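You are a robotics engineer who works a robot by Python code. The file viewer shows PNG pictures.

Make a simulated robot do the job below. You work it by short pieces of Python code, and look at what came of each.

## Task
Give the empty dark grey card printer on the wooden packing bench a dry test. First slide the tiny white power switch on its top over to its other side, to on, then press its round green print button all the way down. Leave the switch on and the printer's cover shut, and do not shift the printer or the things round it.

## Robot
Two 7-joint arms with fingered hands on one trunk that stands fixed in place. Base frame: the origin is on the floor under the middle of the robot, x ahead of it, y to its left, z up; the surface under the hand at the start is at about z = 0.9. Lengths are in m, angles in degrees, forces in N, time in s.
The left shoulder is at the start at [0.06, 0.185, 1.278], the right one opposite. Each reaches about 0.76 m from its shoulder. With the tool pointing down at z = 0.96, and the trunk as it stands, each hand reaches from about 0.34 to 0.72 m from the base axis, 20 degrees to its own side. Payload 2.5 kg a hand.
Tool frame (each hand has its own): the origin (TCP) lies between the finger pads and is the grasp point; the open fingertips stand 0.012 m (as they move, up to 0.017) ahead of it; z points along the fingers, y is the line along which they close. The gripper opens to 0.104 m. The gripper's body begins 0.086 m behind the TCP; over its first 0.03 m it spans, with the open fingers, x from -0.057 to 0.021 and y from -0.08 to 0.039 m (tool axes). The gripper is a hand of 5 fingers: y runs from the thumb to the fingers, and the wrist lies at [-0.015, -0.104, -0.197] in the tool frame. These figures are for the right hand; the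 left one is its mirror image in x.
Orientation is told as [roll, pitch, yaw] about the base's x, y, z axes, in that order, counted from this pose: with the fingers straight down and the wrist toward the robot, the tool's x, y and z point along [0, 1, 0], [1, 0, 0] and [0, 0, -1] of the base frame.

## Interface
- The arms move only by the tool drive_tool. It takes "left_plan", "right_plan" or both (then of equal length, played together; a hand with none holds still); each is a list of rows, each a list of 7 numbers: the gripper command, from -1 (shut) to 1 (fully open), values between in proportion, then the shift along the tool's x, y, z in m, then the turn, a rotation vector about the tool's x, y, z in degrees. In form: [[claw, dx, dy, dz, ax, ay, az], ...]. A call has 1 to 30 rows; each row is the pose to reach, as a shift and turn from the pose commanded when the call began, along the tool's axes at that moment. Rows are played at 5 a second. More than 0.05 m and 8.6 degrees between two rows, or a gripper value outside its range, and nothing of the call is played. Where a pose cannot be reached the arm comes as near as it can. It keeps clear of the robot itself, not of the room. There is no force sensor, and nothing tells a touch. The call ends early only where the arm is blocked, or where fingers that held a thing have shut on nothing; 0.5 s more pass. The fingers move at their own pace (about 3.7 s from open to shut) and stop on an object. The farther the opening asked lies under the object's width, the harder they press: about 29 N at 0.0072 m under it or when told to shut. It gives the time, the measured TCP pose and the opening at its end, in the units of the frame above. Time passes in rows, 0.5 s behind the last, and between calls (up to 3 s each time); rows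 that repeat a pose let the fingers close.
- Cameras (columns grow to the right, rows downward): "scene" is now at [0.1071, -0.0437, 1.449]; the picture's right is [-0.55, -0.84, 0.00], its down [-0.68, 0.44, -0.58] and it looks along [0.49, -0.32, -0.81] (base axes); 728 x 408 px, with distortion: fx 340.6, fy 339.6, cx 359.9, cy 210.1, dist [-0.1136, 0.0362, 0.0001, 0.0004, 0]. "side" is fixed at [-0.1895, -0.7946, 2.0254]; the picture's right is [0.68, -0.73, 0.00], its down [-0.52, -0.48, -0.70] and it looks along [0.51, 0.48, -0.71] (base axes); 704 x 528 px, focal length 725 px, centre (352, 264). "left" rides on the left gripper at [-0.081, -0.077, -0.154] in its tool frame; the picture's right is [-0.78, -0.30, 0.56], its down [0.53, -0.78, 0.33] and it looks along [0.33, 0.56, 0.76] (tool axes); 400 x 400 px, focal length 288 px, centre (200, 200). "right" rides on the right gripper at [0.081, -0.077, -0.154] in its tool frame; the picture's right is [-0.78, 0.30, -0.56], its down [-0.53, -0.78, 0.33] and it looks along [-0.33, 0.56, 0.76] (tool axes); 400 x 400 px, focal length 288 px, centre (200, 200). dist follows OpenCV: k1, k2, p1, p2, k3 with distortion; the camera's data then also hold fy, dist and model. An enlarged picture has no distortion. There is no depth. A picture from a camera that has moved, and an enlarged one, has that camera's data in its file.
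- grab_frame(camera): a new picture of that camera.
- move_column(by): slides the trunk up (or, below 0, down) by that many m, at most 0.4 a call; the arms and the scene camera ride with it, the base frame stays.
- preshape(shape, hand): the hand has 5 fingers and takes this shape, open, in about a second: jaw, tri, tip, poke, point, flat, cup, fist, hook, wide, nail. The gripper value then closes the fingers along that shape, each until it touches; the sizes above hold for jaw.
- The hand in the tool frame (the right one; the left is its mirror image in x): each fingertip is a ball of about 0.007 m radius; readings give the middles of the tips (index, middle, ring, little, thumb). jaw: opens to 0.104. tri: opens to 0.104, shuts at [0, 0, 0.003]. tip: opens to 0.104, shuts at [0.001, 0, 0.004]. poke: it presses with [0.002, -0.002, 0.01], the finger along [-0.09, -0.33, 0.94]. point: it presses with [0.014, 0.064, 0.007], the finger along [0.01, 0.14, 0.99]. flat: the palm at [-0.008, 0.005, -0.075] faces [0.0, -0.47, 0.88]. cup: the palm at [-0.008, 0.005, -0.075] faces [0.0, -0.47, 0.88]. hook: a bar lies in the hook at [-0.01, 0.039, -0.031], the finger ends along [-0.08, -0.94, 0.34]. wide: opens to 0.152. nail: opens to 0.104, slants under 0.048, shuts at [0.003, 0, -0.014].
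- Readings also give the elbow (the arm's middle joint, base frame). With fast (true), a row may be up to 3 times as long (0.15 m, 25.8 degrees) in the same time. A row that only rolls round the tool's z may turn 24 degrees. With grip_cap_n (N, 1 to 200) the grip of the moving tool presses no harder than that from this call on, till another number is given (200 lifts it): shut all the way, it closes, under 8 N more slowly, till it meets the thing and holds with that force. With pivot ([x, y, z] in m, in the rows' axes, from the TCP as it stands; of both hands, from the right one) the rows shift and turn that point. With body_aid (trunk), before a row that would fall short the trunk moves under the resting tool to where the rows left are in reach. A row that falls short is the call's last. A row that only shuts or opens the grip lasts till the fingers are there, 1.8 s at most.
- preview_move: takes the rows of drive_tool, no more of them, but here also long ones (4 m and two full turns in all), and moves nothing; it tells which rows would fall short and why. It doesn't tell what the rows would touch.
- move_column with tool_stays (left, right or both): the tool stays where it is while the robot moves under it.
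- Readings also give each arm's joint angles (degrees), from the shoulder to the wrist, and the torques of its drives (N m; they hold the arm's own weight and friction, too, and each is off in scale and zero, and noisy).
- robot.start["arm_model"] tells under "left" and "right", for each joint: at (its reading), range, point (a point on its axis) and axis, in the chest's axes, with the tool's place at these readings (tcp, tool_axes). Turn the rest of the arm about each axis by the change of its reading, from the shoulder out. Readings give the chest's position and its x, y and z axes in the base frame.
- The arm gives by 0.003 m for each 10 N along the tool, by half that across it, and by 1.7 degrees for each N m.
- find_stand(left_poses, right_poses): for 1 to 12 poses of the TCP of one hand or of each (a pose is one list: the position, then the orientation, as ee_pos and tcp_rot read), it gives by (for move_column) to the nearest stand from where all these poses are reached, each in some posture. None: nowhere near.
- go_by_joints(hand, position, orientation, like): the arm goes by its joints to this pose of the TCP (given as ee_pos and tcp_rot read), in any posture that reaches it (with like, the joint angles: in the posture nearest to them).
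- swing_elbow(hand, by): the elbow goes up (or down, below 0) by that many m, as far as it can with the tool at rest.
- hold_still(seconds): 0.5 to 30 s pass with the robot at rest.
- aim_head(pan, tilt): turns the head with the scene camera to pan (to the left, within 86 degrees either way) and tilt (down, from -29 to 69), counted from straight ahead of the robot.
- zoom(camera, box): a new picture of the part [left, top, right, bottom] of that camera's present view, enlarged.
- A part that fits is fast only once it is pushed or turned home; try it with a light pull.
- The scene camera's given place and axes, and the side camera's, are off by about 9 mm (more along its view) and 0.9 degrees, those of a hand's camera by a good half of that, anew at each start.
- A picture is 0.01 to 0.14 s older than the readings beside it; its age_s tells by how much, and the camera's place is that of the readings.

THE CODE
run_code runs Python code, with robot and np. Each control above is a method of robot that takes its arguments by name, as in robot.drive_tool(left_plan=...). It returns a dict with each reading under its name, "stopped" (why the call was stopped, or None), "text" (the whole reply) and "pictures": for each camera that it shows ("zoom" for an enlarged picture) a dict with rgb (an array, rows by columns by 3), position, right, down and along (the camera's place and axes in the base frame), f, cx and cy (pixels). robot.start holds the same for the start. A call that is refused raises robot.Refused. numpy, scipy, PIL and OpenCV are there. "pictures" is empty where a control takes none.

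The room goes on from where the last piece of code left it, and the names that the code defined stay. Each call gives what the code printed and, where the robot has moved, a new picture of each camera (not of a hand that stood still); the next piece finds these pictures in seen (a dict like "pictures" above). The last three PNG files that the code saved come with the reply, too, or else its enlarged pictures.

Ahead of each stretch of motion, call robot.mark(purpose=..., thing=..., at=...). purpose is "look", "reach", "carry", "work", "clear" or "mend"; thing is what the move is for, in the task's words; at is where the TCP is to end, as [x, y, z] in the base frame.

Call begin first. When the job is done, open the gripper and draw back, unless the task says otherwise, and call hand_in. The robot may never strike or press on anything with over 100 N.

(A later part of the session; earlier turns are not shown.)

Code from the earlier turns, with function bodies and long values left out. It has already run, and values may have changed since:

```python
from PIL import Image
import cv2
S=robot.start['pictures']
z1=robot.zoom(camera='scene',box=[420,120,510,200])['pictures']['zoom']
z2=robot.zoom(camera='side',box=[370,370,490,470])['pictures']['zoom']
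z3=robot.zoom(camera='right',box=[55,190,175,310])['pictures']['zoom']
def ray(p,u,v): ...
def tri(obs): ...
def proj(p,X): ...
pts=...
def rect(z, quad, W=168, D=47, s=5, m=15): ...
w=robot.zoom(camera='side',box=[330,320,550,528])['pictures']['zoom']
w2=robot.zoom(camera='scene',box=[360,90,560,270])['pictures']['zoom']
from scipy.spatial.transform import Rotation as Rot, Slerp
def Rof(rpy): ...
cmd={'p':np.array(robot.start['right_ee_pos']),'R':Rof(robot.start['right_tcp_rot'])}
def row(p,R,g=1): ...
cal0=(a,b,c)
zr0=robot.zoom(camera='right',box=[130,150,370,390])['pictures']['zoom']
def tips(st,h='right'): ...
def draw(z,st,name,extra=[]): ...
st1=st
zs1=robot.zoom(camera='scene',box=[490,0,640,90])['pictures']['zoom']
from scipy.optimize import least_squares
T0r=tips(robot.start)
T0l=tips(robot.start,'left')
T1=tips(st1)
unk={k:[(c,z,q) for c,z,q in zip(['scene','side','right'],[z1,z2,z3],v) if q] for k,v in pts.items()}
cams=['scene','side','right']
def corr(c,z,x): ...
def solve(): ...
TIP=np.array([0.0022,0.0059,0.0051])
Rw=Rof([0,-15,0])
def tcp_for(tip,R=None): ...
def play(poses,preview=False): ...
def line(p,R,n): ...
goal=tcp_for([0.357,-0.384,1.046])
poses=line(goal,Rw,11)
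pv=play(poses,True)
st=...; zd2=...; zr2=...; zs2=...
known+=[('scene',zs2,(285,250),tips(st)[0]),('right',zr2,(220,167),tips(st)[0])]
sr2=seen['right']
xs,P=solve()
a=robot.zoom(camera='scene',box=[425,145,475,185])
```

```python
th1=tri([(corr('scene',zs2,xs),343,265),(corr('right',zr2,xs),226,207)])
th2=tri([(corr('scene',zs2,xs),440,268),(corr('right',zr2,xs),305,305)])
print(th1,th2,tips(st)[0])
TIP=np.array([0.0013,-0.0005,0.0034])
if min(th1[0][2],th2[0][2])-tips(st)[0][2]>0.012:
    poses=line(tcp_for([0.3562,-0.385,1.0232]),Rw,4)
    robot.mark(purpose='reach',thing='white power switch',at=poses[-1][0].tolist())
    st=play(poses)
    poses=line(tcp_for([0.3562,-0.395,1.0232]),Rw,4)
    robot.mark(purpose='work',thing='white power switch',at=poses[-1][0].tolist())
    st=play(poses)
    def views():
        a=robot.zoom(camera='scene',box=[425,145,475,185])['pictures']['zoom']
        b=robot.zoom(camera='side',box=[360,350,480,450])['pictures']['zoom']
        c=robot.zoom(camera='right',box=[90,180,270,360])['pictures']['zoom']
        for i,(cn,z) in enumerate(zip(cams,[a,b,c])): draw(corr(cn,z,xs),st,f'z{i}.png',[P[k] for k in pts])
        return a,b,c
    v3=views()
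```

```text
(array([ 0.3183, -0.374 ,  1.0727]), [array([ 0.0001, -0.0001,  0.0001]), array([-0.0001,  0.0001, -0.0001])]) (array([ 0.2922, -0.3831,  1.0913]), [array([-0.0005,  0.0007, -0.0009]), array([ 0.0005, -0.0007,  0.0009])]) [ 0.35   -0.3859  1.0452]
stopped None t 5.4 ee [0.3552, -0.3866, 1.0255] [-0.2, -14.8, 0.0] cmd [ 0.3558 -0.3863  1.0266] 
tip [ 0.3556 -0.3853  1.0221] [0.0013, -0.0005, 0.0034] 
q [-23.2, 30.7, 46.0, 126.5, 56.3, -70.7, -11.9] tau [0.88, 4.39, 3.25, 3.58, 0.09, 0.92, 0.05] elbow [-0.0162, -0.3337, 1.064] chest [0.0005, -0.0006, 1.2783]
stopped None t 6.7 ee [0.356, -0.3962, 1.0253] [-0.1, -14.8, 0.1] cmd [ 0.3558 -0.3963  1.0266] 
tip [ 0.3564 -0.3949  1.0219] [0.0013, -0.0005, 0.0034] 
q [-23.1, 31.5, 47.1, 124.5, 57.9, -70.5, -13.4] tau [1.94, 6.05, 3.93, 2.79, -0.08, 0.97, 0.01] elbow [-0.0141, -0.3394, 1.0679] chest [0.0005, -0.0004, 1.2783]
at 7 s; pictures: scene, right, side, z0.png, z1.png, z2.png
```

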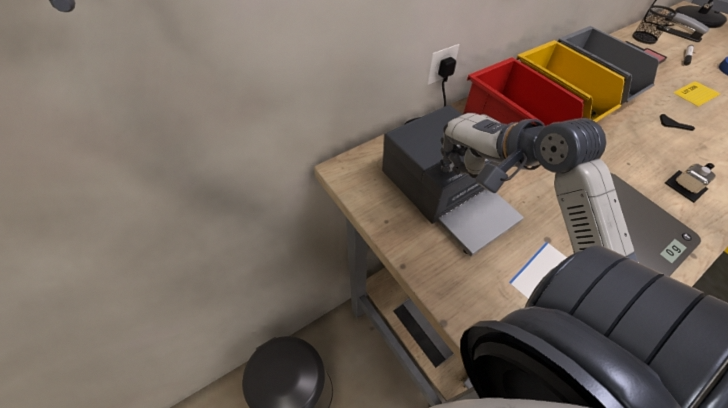

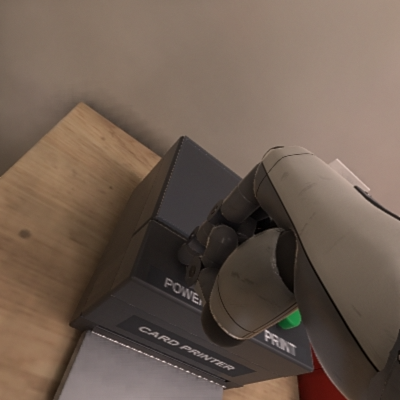

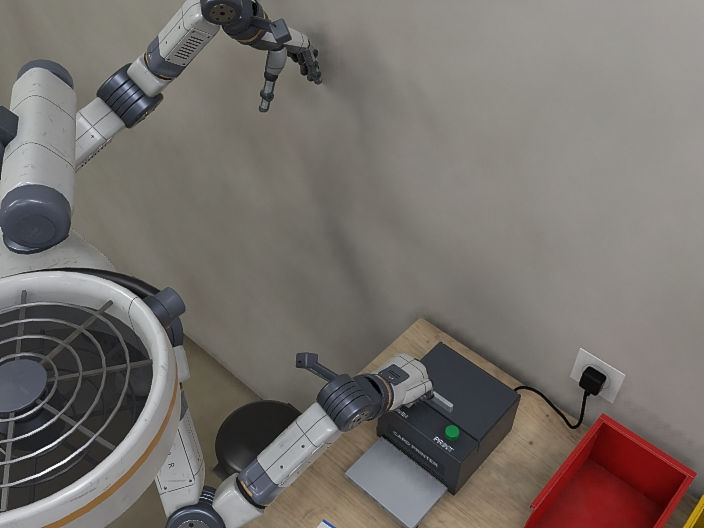

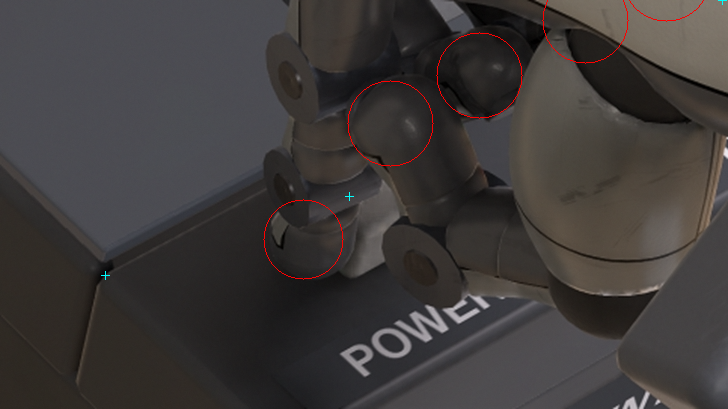

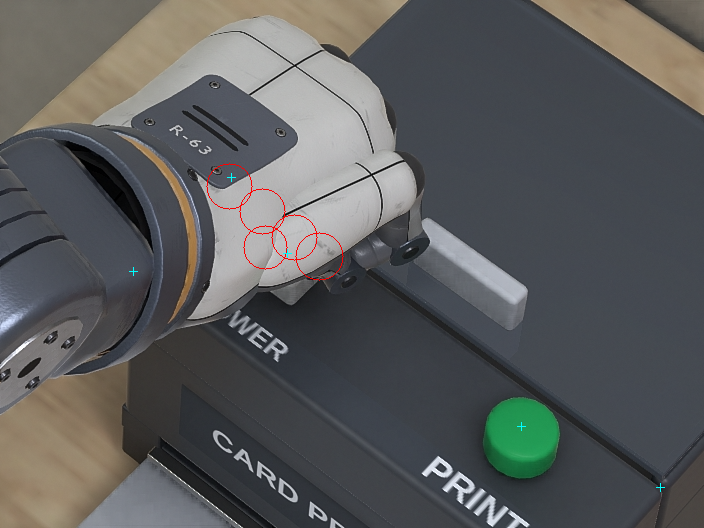

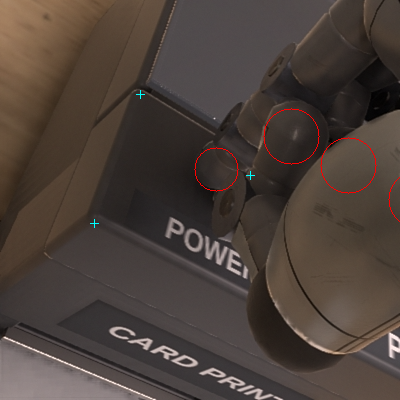

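```python
def crop(z,b,s=6): return cv2.resize((255*(z['rgb'][b[1]:b[3],b[0]:b[2]]/255.)**0.7).astype(np.uint8),None,fx=s,fy=s,interpolation=cv2.INTER_CUBIC)
b=(230,250,350,370)
Image.fromarray(np.hstack([crop(zd2,b,4),crop(v3[1],b,4)])).save('c.png')
def shift(za,zb,b):
    g=lambda z:cv2.cvtColor(z['rgb'][b[1]:b[3],b[0]:b[2]],cv2.COLOR_RGB2GRAY).astype(np.float32)
    return cv2.phaseCorrelate(g(za),g(zb))
print(shift(zd2,v3[1],(400,380,680,528)))
```

```text
((-0.0045402362843560695, -0.0026209280827202974), 0.9924333898888694)
at 7 s; pictures: c.png
```

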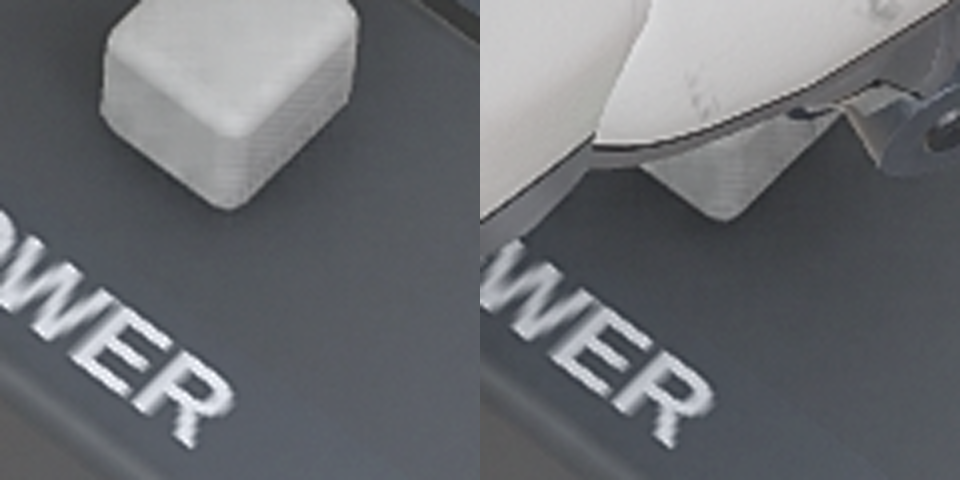

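```python
AM=robot.start['arm_model']['right']
def jac(st):
    q=np.array(st['right_joint angles']);dq=np.radians(q-np.array(AM['at']))
    p=[np.array(x) for x in AM['point']]+[np.array(AM['tcp'])];a=[np.array(x) for x in AM['axis']]
    for i in range(7):
        R=Rot.from_rotvec(a[i]*dq[i]).as_matrix()
        for j in range(i+1,8): p[j]=p[i]+R@(p[j]-p[i])
        for j in range(i+1,7): a[j]=R@a[j]
    return np.array([np.cross(a[i],p[7]-p[i]) for i in range(7)])
print(jac(st))
st3=st
poses=line(tcp_for([0.3562,-0.402,1.0234]),Rw,3)
robot.mark(purpose='work',thing='white power switch',at=poses[-1][0].tolist())
st=play(poses);st4=st
v4=views()
print(shift(zd2,v4[1],(400,380,680,528)))
```

```text
[[ 0.2524  0.      0.2953]
 [ 0.0831 -0.1163  0.1948]
 [-0.0342 -0.316   0.2251]
 [ 0.0603  0.2048  0.2459]
 [ 0.0285  0.2139  0.045 ]
 [ 0.1622 -0.0511  0.1451]
 [ 0.0093  0.0353  0.0117]]
stopped None t 7.7 ee [0.3563, -0.4037, 1.0269] [-0.2, -14.8, 0.0] cmd [ 0.3558 -0.4033  1.0268] 
tip [ 0.3583 -0.4015  1.024 ] [0.0022, 0.0012, 0.0033] 
q [-22.9, 32.3, 47.8, 123.1, 59.0, -70.5, -14.3] tau [2.02, 5.8, 3.81, 3.44, -0.16, 1.12, 0.04] elbow [-0.0148, -0.3417, 1.0685] chest [0.0005, -0.0005, 1.2783]
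((-0.0008277227432813561, 0.001306735039165119), 0.989294646581014)
at 8 s; pictures: scene, right, side, z0.png, z1.png, z2.png
```

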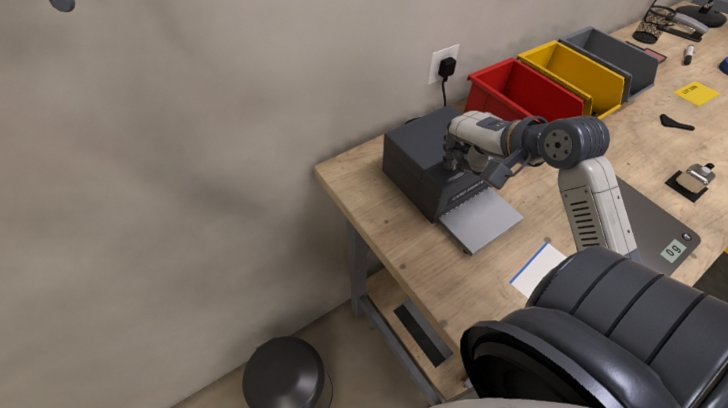

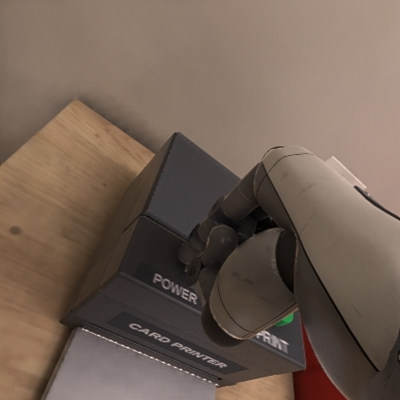

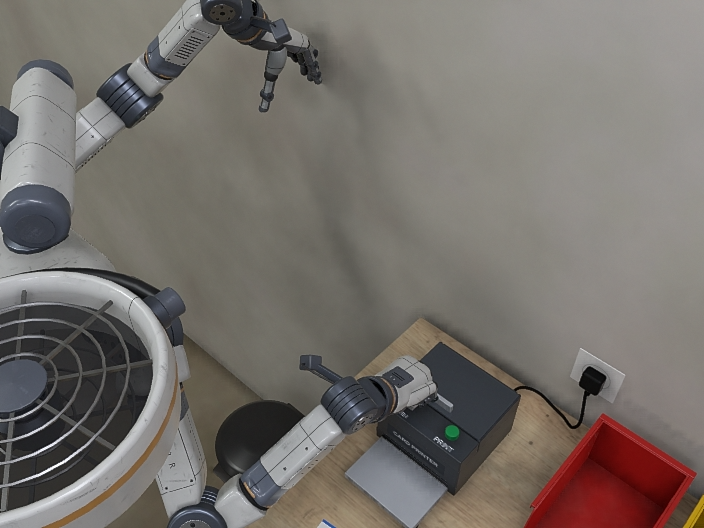

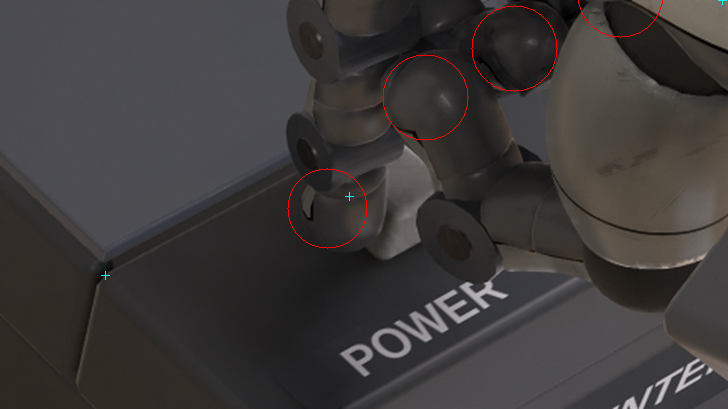

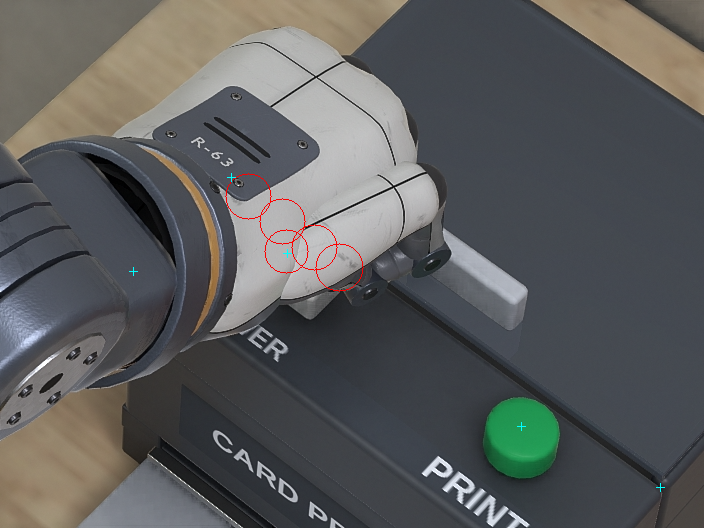

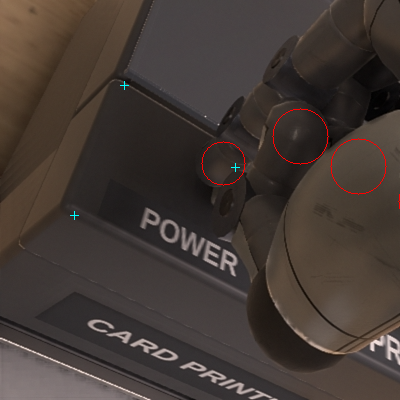

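```python
poses=line(tcp_for([0.3562,-0.4062,1.023]),Rw,2)
robot.mark(purpose='work',thing='white power switch',at=poses[-1][0].tolist())
st=play(poses);st5=st
v5=views()
print(shift(zd2,v5[1],(400,380,680,528)))
def onplane(z,u,v,h):
    o,d=ray(z,u,v);return o+d*(h-o[2])/d[2]
zc=corr('side',zd2,xs)
for q in [(287,302),(291,305),(309,319)]: print(onplane(zc,*q,1.015))
```

```text
stopped None t 8.6 ee [0.3562, -0.407, 1.0265] [-0.2, -14.8, 0.1] cmd [ 0.3558 -0.4075  1.0264] 
tip [ 0.3582 -0.4048  1.0236] [0.0022, 0.0012, 0.0033] 
q [-22.8, 32.6, 48.0, 122.1, 59.4, -70.2, -15.1] tau [1.24, 5.6, 3.61, 3.45, -0.15, 0.92, 0.05] elbow [-0.0144, -0.3452, 1.0731] chest [0.0004, -0.0004, 1.2783]
((-0.02507306579175861, 0.00035572029840125197), 0.9896262743737962)
[ 0.3492 -0.4101  1.015 ]
[ 0.3492 -0.4117  1.015 ]
[ 0.349 -0.419  1.015]
at 9 s; pictures: scene, right, side, z0.png, z1.png, z2.png
```

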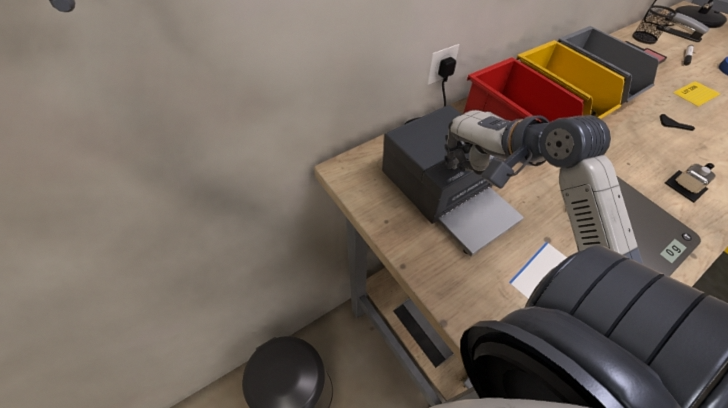

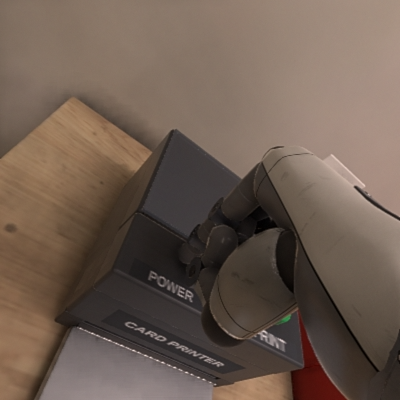

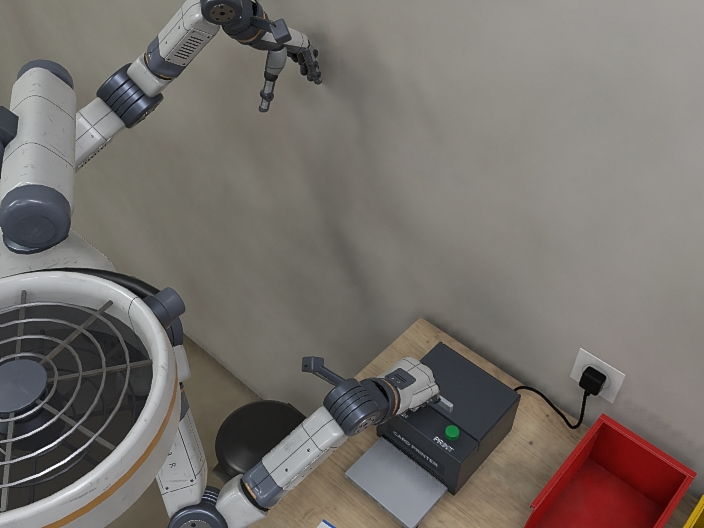

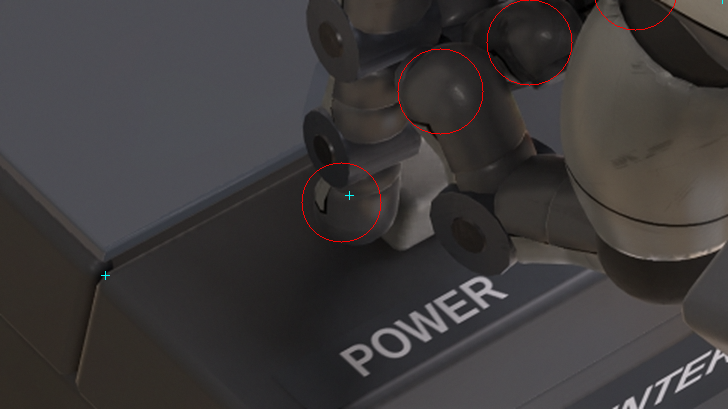

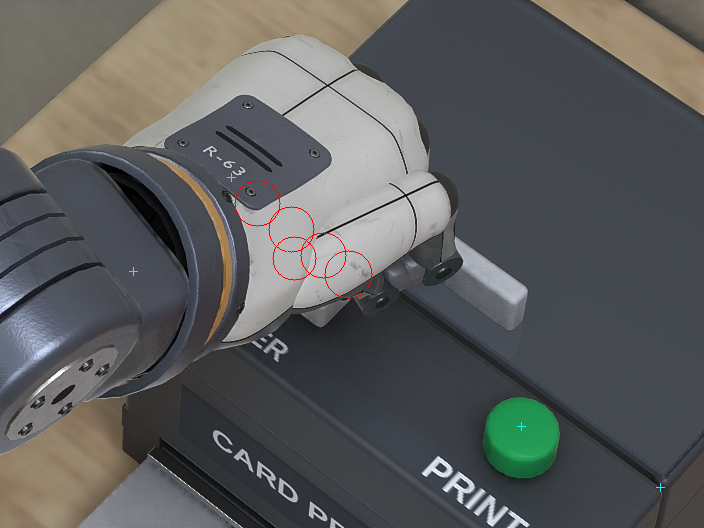

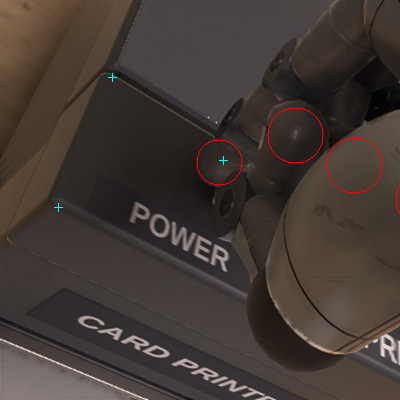

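```python
poses=line(tcp_for([0.3562,-0.4102,1.023]),Rw,2)
robot.mark(purpose='work',thing='white power switch',at=poses[-1][0].tolist())
st=play(poses);st6=st
v6=views()
print(shift(zd2,v6[1],(400,380,680,528)))
print(onplane(zc,320,327,1.015))
```

```text
stopped None t 9.4 ee [0.3571, -0.4091, 1.0262] [0.2, -14.8, 0.0] cmd [ 0.3558 -0.4115  1.0264] 
tip [ 0.356  -0.407   1.0234] [0.0021, -0.0018, 0.0024] 
q [-22.7, 32.8, 48.2, 121.5, 60.1, -70.2, -15.5] tau [1.48, 6.48, 4.89, 2.21, -0.9, 1.03, -0.11] elbow [-0.0077, -0.3452, 1.07] chest [-0.0003, 0.0012, 1.2774]
((-0.008092083847259346, -0.007981307308284613), 0.9887857539565474)
[ 0.349  -0.4233  1.015 ]
at 9 s; pictures: scene, side, z0.png, z1.png, z2.png
```

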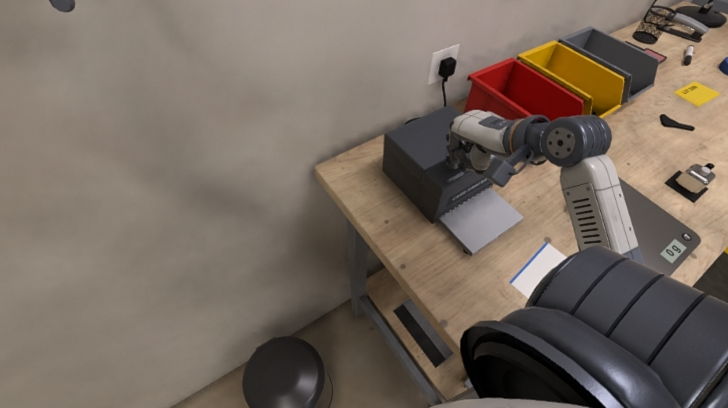

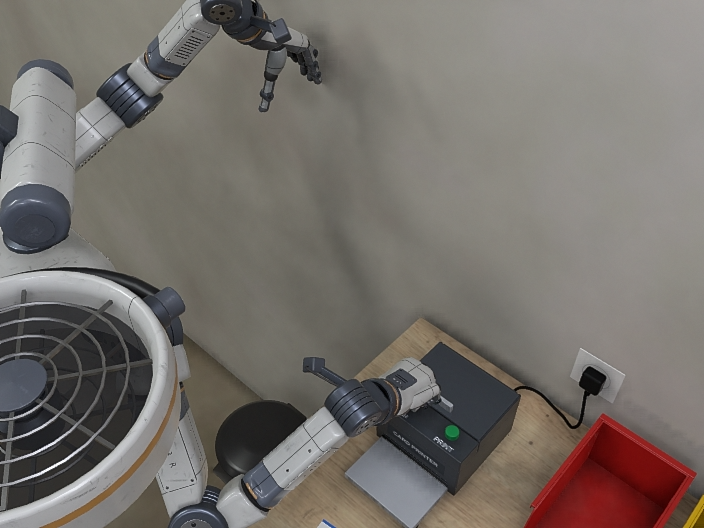

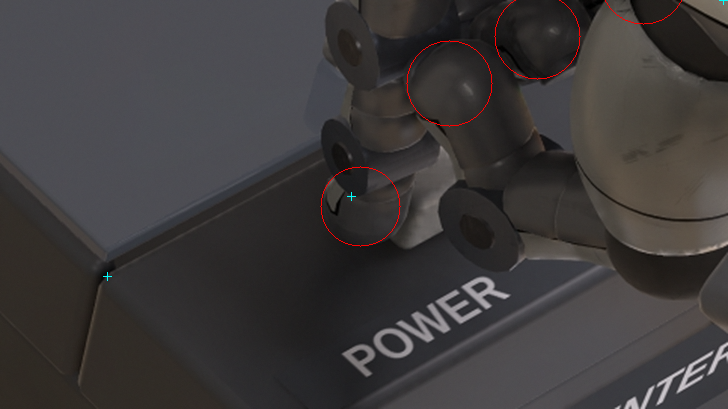

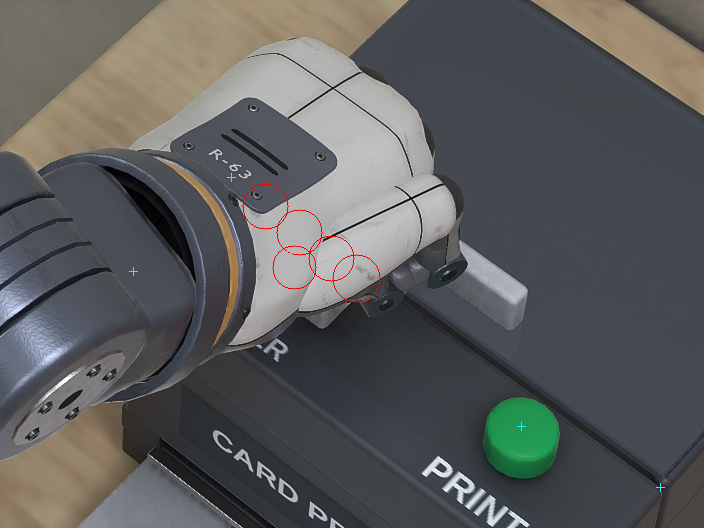

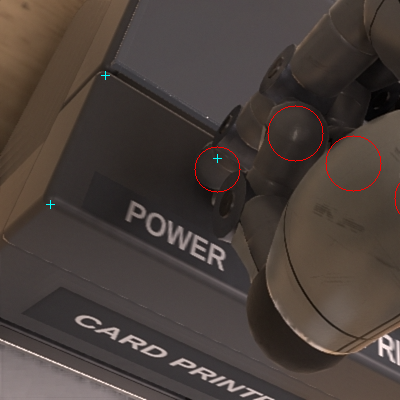

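```python
path=[(-0.403,1.0245),(-0.401,1.035),(-0.406,1.046),(-0.424,1.052),(-0.452,1.053),(-0.477,1.051),(-0.490,1.046),(-0.4937,1.040)]
poses=[(tcp_for([0.356,y,z]),Rw) for y,z in path]
robot.mark(purpose='reach',thing='green print button',at=poses[-1][0].tolist())
st=play(poses);st7=st
def views2():
    a=robot.zoom(camera='scene',box=[430,120,520,190])['pictures']['zoom']
    b=robot.zoom(camera='side',box=[360,350,480,450])['pictures']['zoom']
    c=robot.zoom(camera='right',box=[60,150,270,360])['pictures']['zoom']
    for i,(cn,z) in enumerate(zip(cams,[a,b,c])): draw(corr(cn,z,xs),st,f'z{i}.png',[P[k] for k in pts]+[P['sw']+[0,-0.014,0]])
    return a,b,c
v7=views2()
```

```text
stopped None t 11.5 ee [0.3551, -0.4957, 1.0436] [-0.1, -14.8, 0.0] cmd [ 0.3556 -0.495   1.0434] 
tip [ 0.3554 -0.4935  1.0414] [0.0022, -0.0003, 0.0022] 
q [-19.3, 42.1, 55.1, 102.9, 70.6, -72.5, -27.8] tau [1.42, 6.87, 3.74, 3.3, 0.29, 0.91, 0.04] elbow [0.0084, -0.3764, 1.0965] chest [0.0002, 0.0003, 1.2789]
at 11 s; pictures: scene, right, side, z0.png, z1.png, z2.png
```

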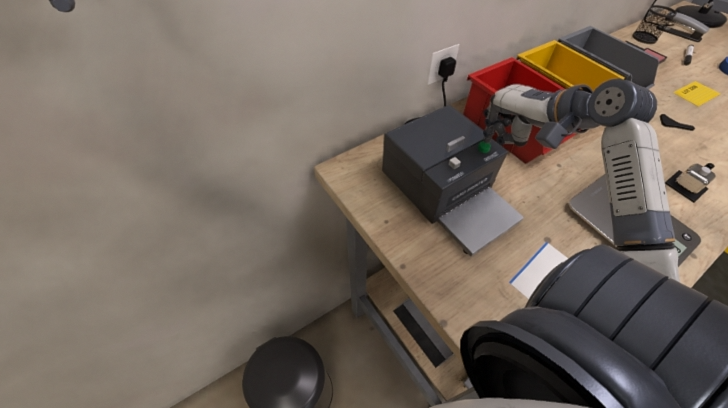

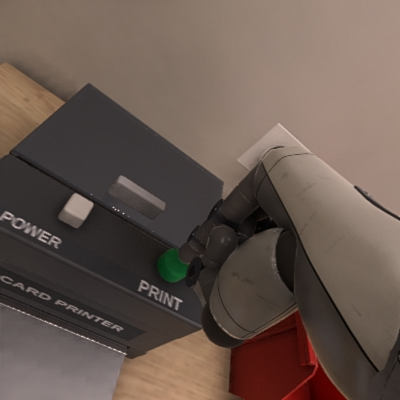

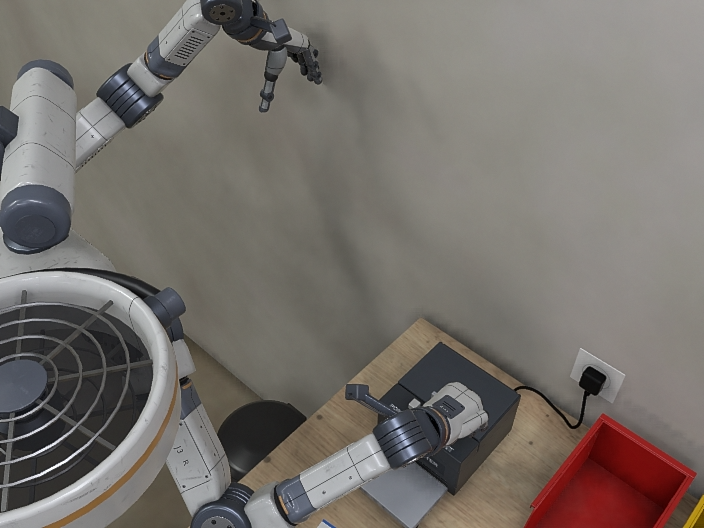

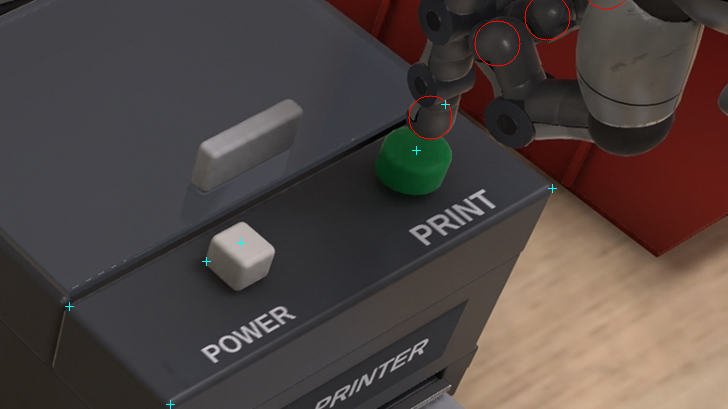

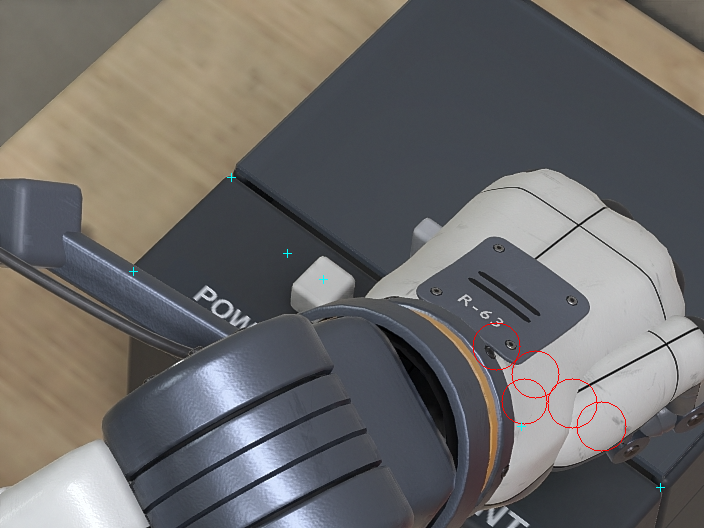

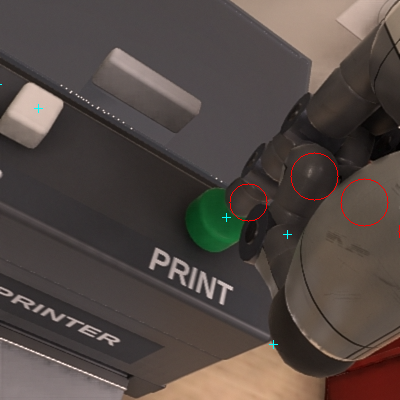

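```python
bz0=robot.zoom(camera='scene',box=[465,130,505,162])['pictures']['zoom']
poses=line(tcp_for([0.3562,-0.4933,1.0255]),Rw,5)
robot.mark(purpose='work',thing='green print button',at=poses[-1][0].tolist())
st=play(poses);st8=st
def force(st,ref):
    J=jac(st);d=np.array(st['right_joint torques'])-np.array(ref['right_joint torques']);wt=np.array([1,1,1,1,4,4,4.])
    return np.linalg.lstsq(J*wt[:,None],d*wt,rcond=None)[0]
print(force(st,st7))
bz1=robot.zoom(camera='scene',box=[465,130,505,162])['pictures']['zoom']
g=lambda z:(255*(z['rgb']/255.)**0.65).astype(np.uint8)
Image.fromarray(np.vstack([g(bz0),g(bz1)])).save('b.png')
```

```text
stopped None t 13.0 ee [0.3571, -0.4959, 1.0315] [-0.3, -15.2, 0.0] cmd [ 0.3558 -0.4946  1.0289] 
tip [ 0.3567 -0.4934  1.0275] [0.0025, -0.0014, 0.0037] 
q [-19.2, 40.7, 53.9, 102.0, 70.0, -70.6, -29.4] tau [0.66, 5.9, 2.61, 2.35, 0.11, 0.1, 0.05] elbow [0.0083, -0.3721, 1.0899] chest [0.0001, 0.0005, 1.2789]
[-1.7823  1.0623 -2.9589]
at 13 s; pictures: scene, right, side, b.png
```

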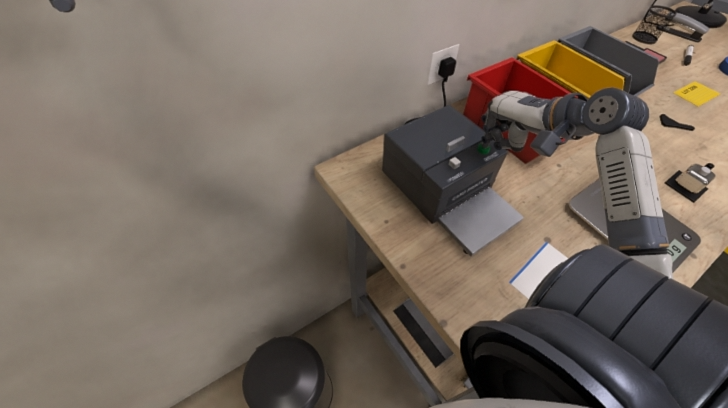

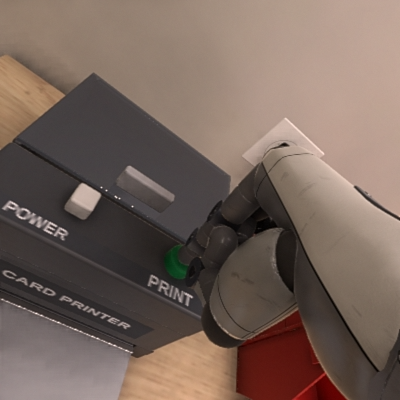

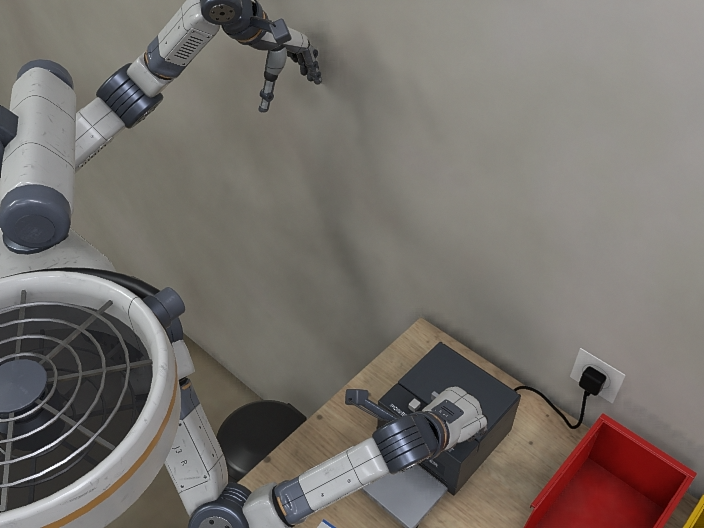

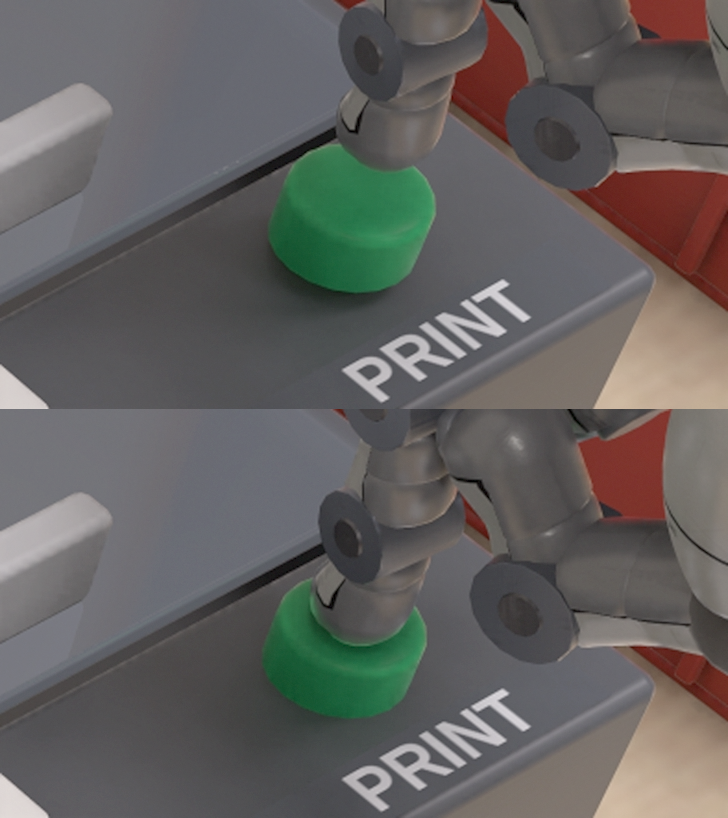

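```python
poses=line(tcp_for([0.3558,-0.4931,1.022]),Rw,2)
robot.mark(purpose='work',thing='green print button',at=poses[-1][0].tolist())
st=play(poses);st9=st
print(force(st,st7))
bz2=robot.zoom(camera='scene',box=[465,130,505,162])['pictures']['zoom']
Image.fromarray(np.vstack([g(bz1),g(bz2)])).save('b.png')
for z in (bz1,bz2): print(shift(bz0,z,(330,270,540,405)))
for z in (bz0,bz1,bz2):
    im=z['rgb'].astype(int);m=(im[...,1]>im[...,0]+20)&(im[...,1]>im[...,2]+10);ys,xx=np.nonzero(m);print(xx.min(),xx.max(),ys[xx>=xx.max()-1].mean(),ys.max())
```

```text
stopped None t 13.6 ee [0.3559, -0.4957, 1.0303] [-0.3, -15.3, 0.0] cmd [ 0.3554 -0.4944  1.0254] 
tip [ 0.3561 -0.4943  1.0272] [0.0014, -0.0006, 0.003] 
q [-19.3, 40.5, 54.0, 102.0, 70.1, -70.5, -29.7] tau [-0.58, 4.52, 1.41, 1.55, -0.19, -0.02, -0.13] elbow [0.0083, -0.3721, 1.0899] chest [-0.0004, 0.0016, 1.278]
[ 1.068   0.439  -8.0323]
((-0.10514411038144544, 0.7289939925850746), 0.9790107248251331)
((-0.9680110116823641, 0.3623916112458403), 0.9978917774676622)
269 435 206.51612903225808 292
263 426 228.625 309
262 423 231.75757575757575 309
at 14 s; pictures: scene, side, b.png
```

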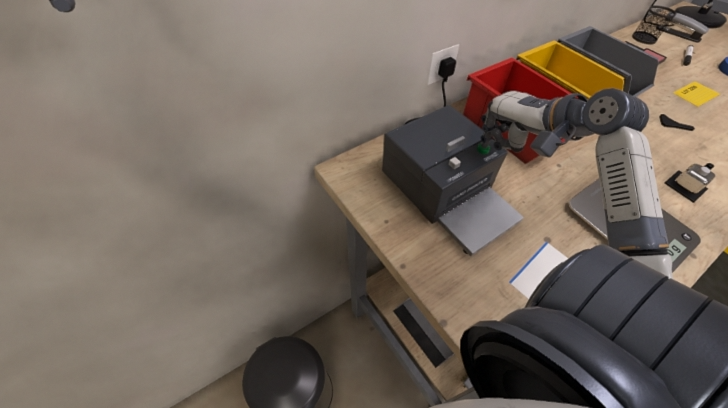

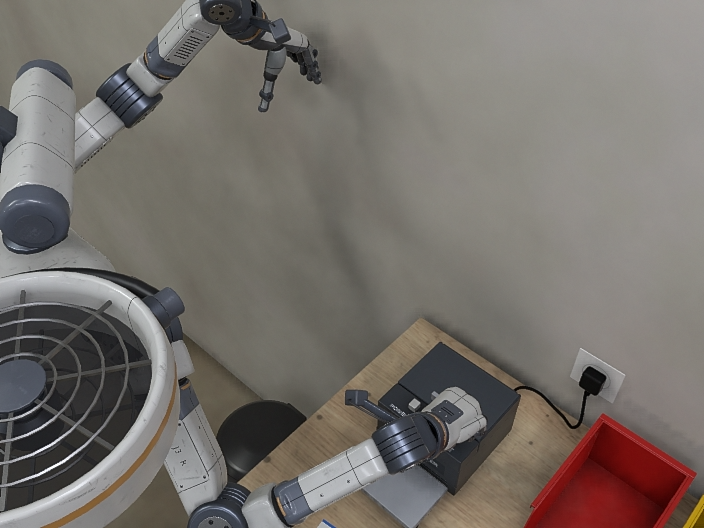

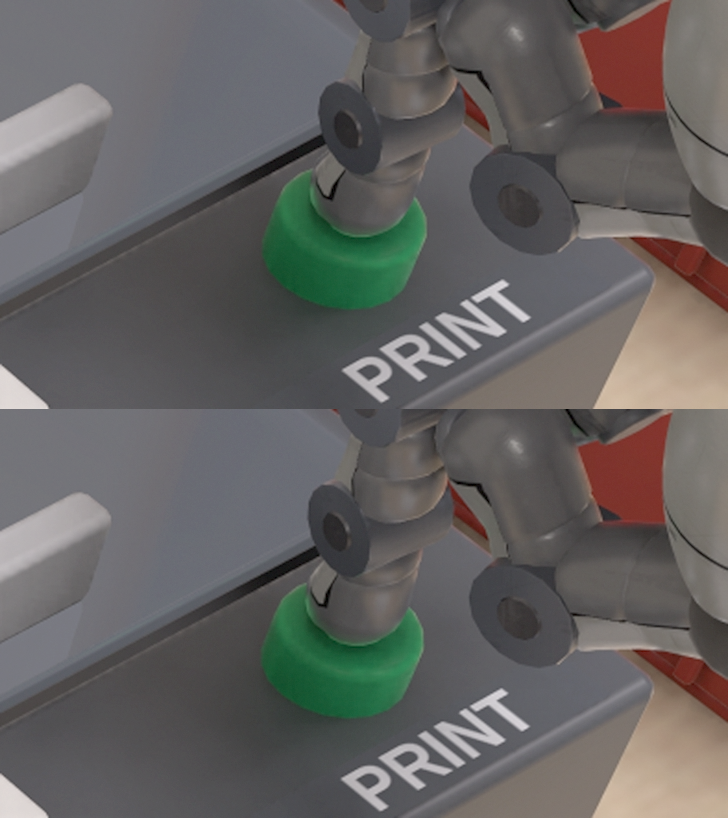

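```python
path=[(0.356,1.030),(0.356,1.046),(0.352,1.070),(0.344,1.098),(0.333,1.125),(0.323,1.146),(0.317,1.157),(0.315,1.160)]
poses=[(tcp_for([x,-0.4933,z]),Rw) for x,z in path]
pv=play(poses,True);print(pv['text'])
robot.mark(purpose='clear',thing='card printer',at=poses[-1][0].tolist())
st=play(poses)
st=robot.preshape(shape='jaw',hand='right');print(st['right_width'],st['right_shape'],st['stopped'])
e1=robot.zoom(camera='scene',box=[420,120,510,200])['pictures']['zoom']
e2=robot.zoom(camera='side',box=[330,320,550,528])['pictures']['zoom']
Image.fromarray(np.vstack([z1['rgb'],e1['rgb']])).save('e1.png')
Image.fromarray(np.hstack([w['rgb'],e2['rgb']])).save('e2.png')
print(shift(w,e2,(100,330,450,528)))
```

```text
every row is in reach
right fingertips at the last pose, as now bent (base frame): [[0.316, -0.493, 1.16], [0.299, -0.503, 1.207], [0.294, -0.52, 1.214], [0.29, -0.532, 1.221], [0.301, -0.489, 1.202]]
stopped None t 15.5 ee [0.3154, -0.4951, 1.1628] [-0.2, -14.8, -0.1] cmd [ 0.3146 -0.4946  1.1634] 
tip [ 0.3148 -0.4931  1.1597] [0.002, -0.0014, 0.0028] 
q [-19.7, 52.5, 72.7, 108.0, 78.5, -91.0, -17.9] tau [1.45, 8.25, 3.24, 1.94, 0.21, 0.8, 0.08] elbow [0.0188, -0.4087, 1.1366] chest [-0.0002, 0.0005, 1.2794]
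0.0972 jaw None
((0.01223313972874962, -0.06604169805643778), 0.7410236354404025)
at 17 s; pictures: scene, right, side, e1.png, e2.png
```

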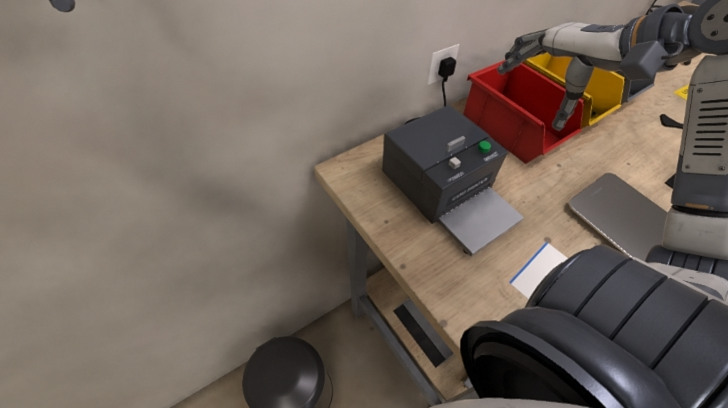

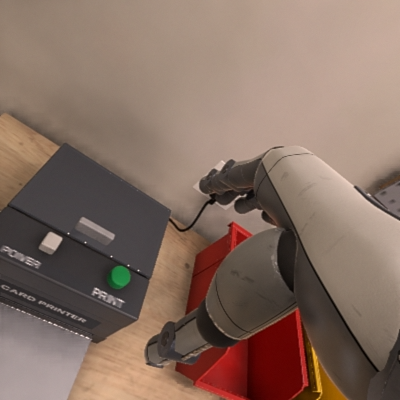

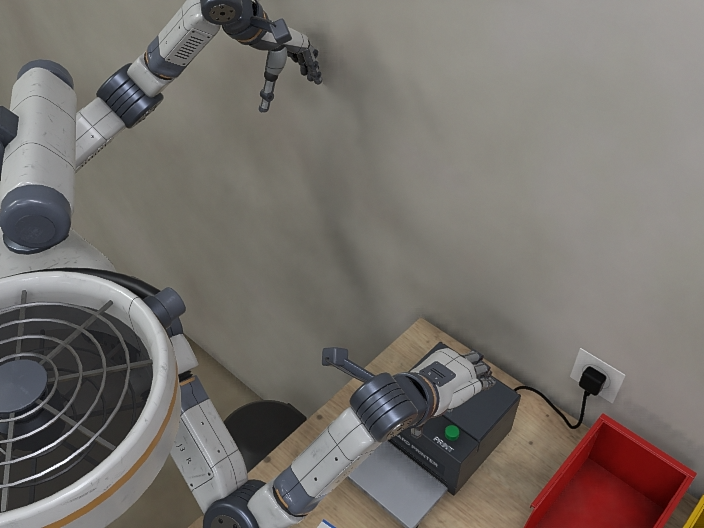

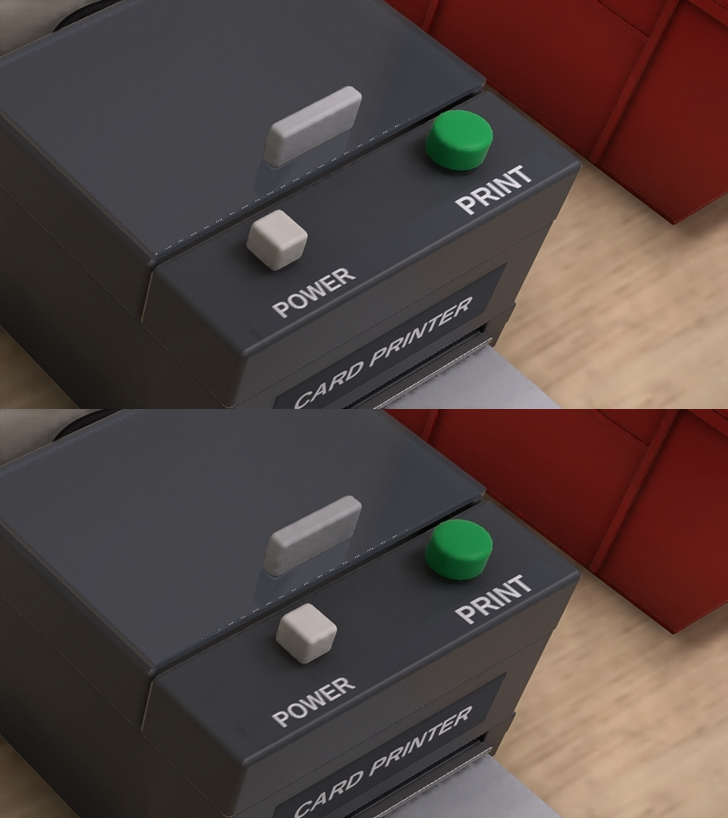

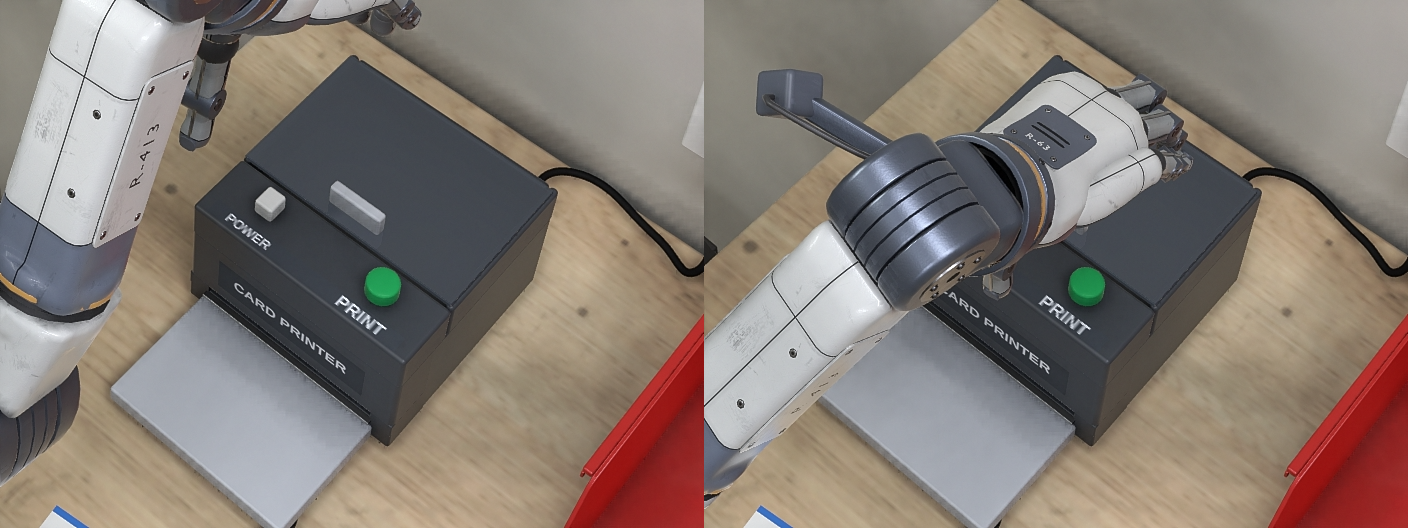

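Request:
hand_in()

```text
Handed in.
```

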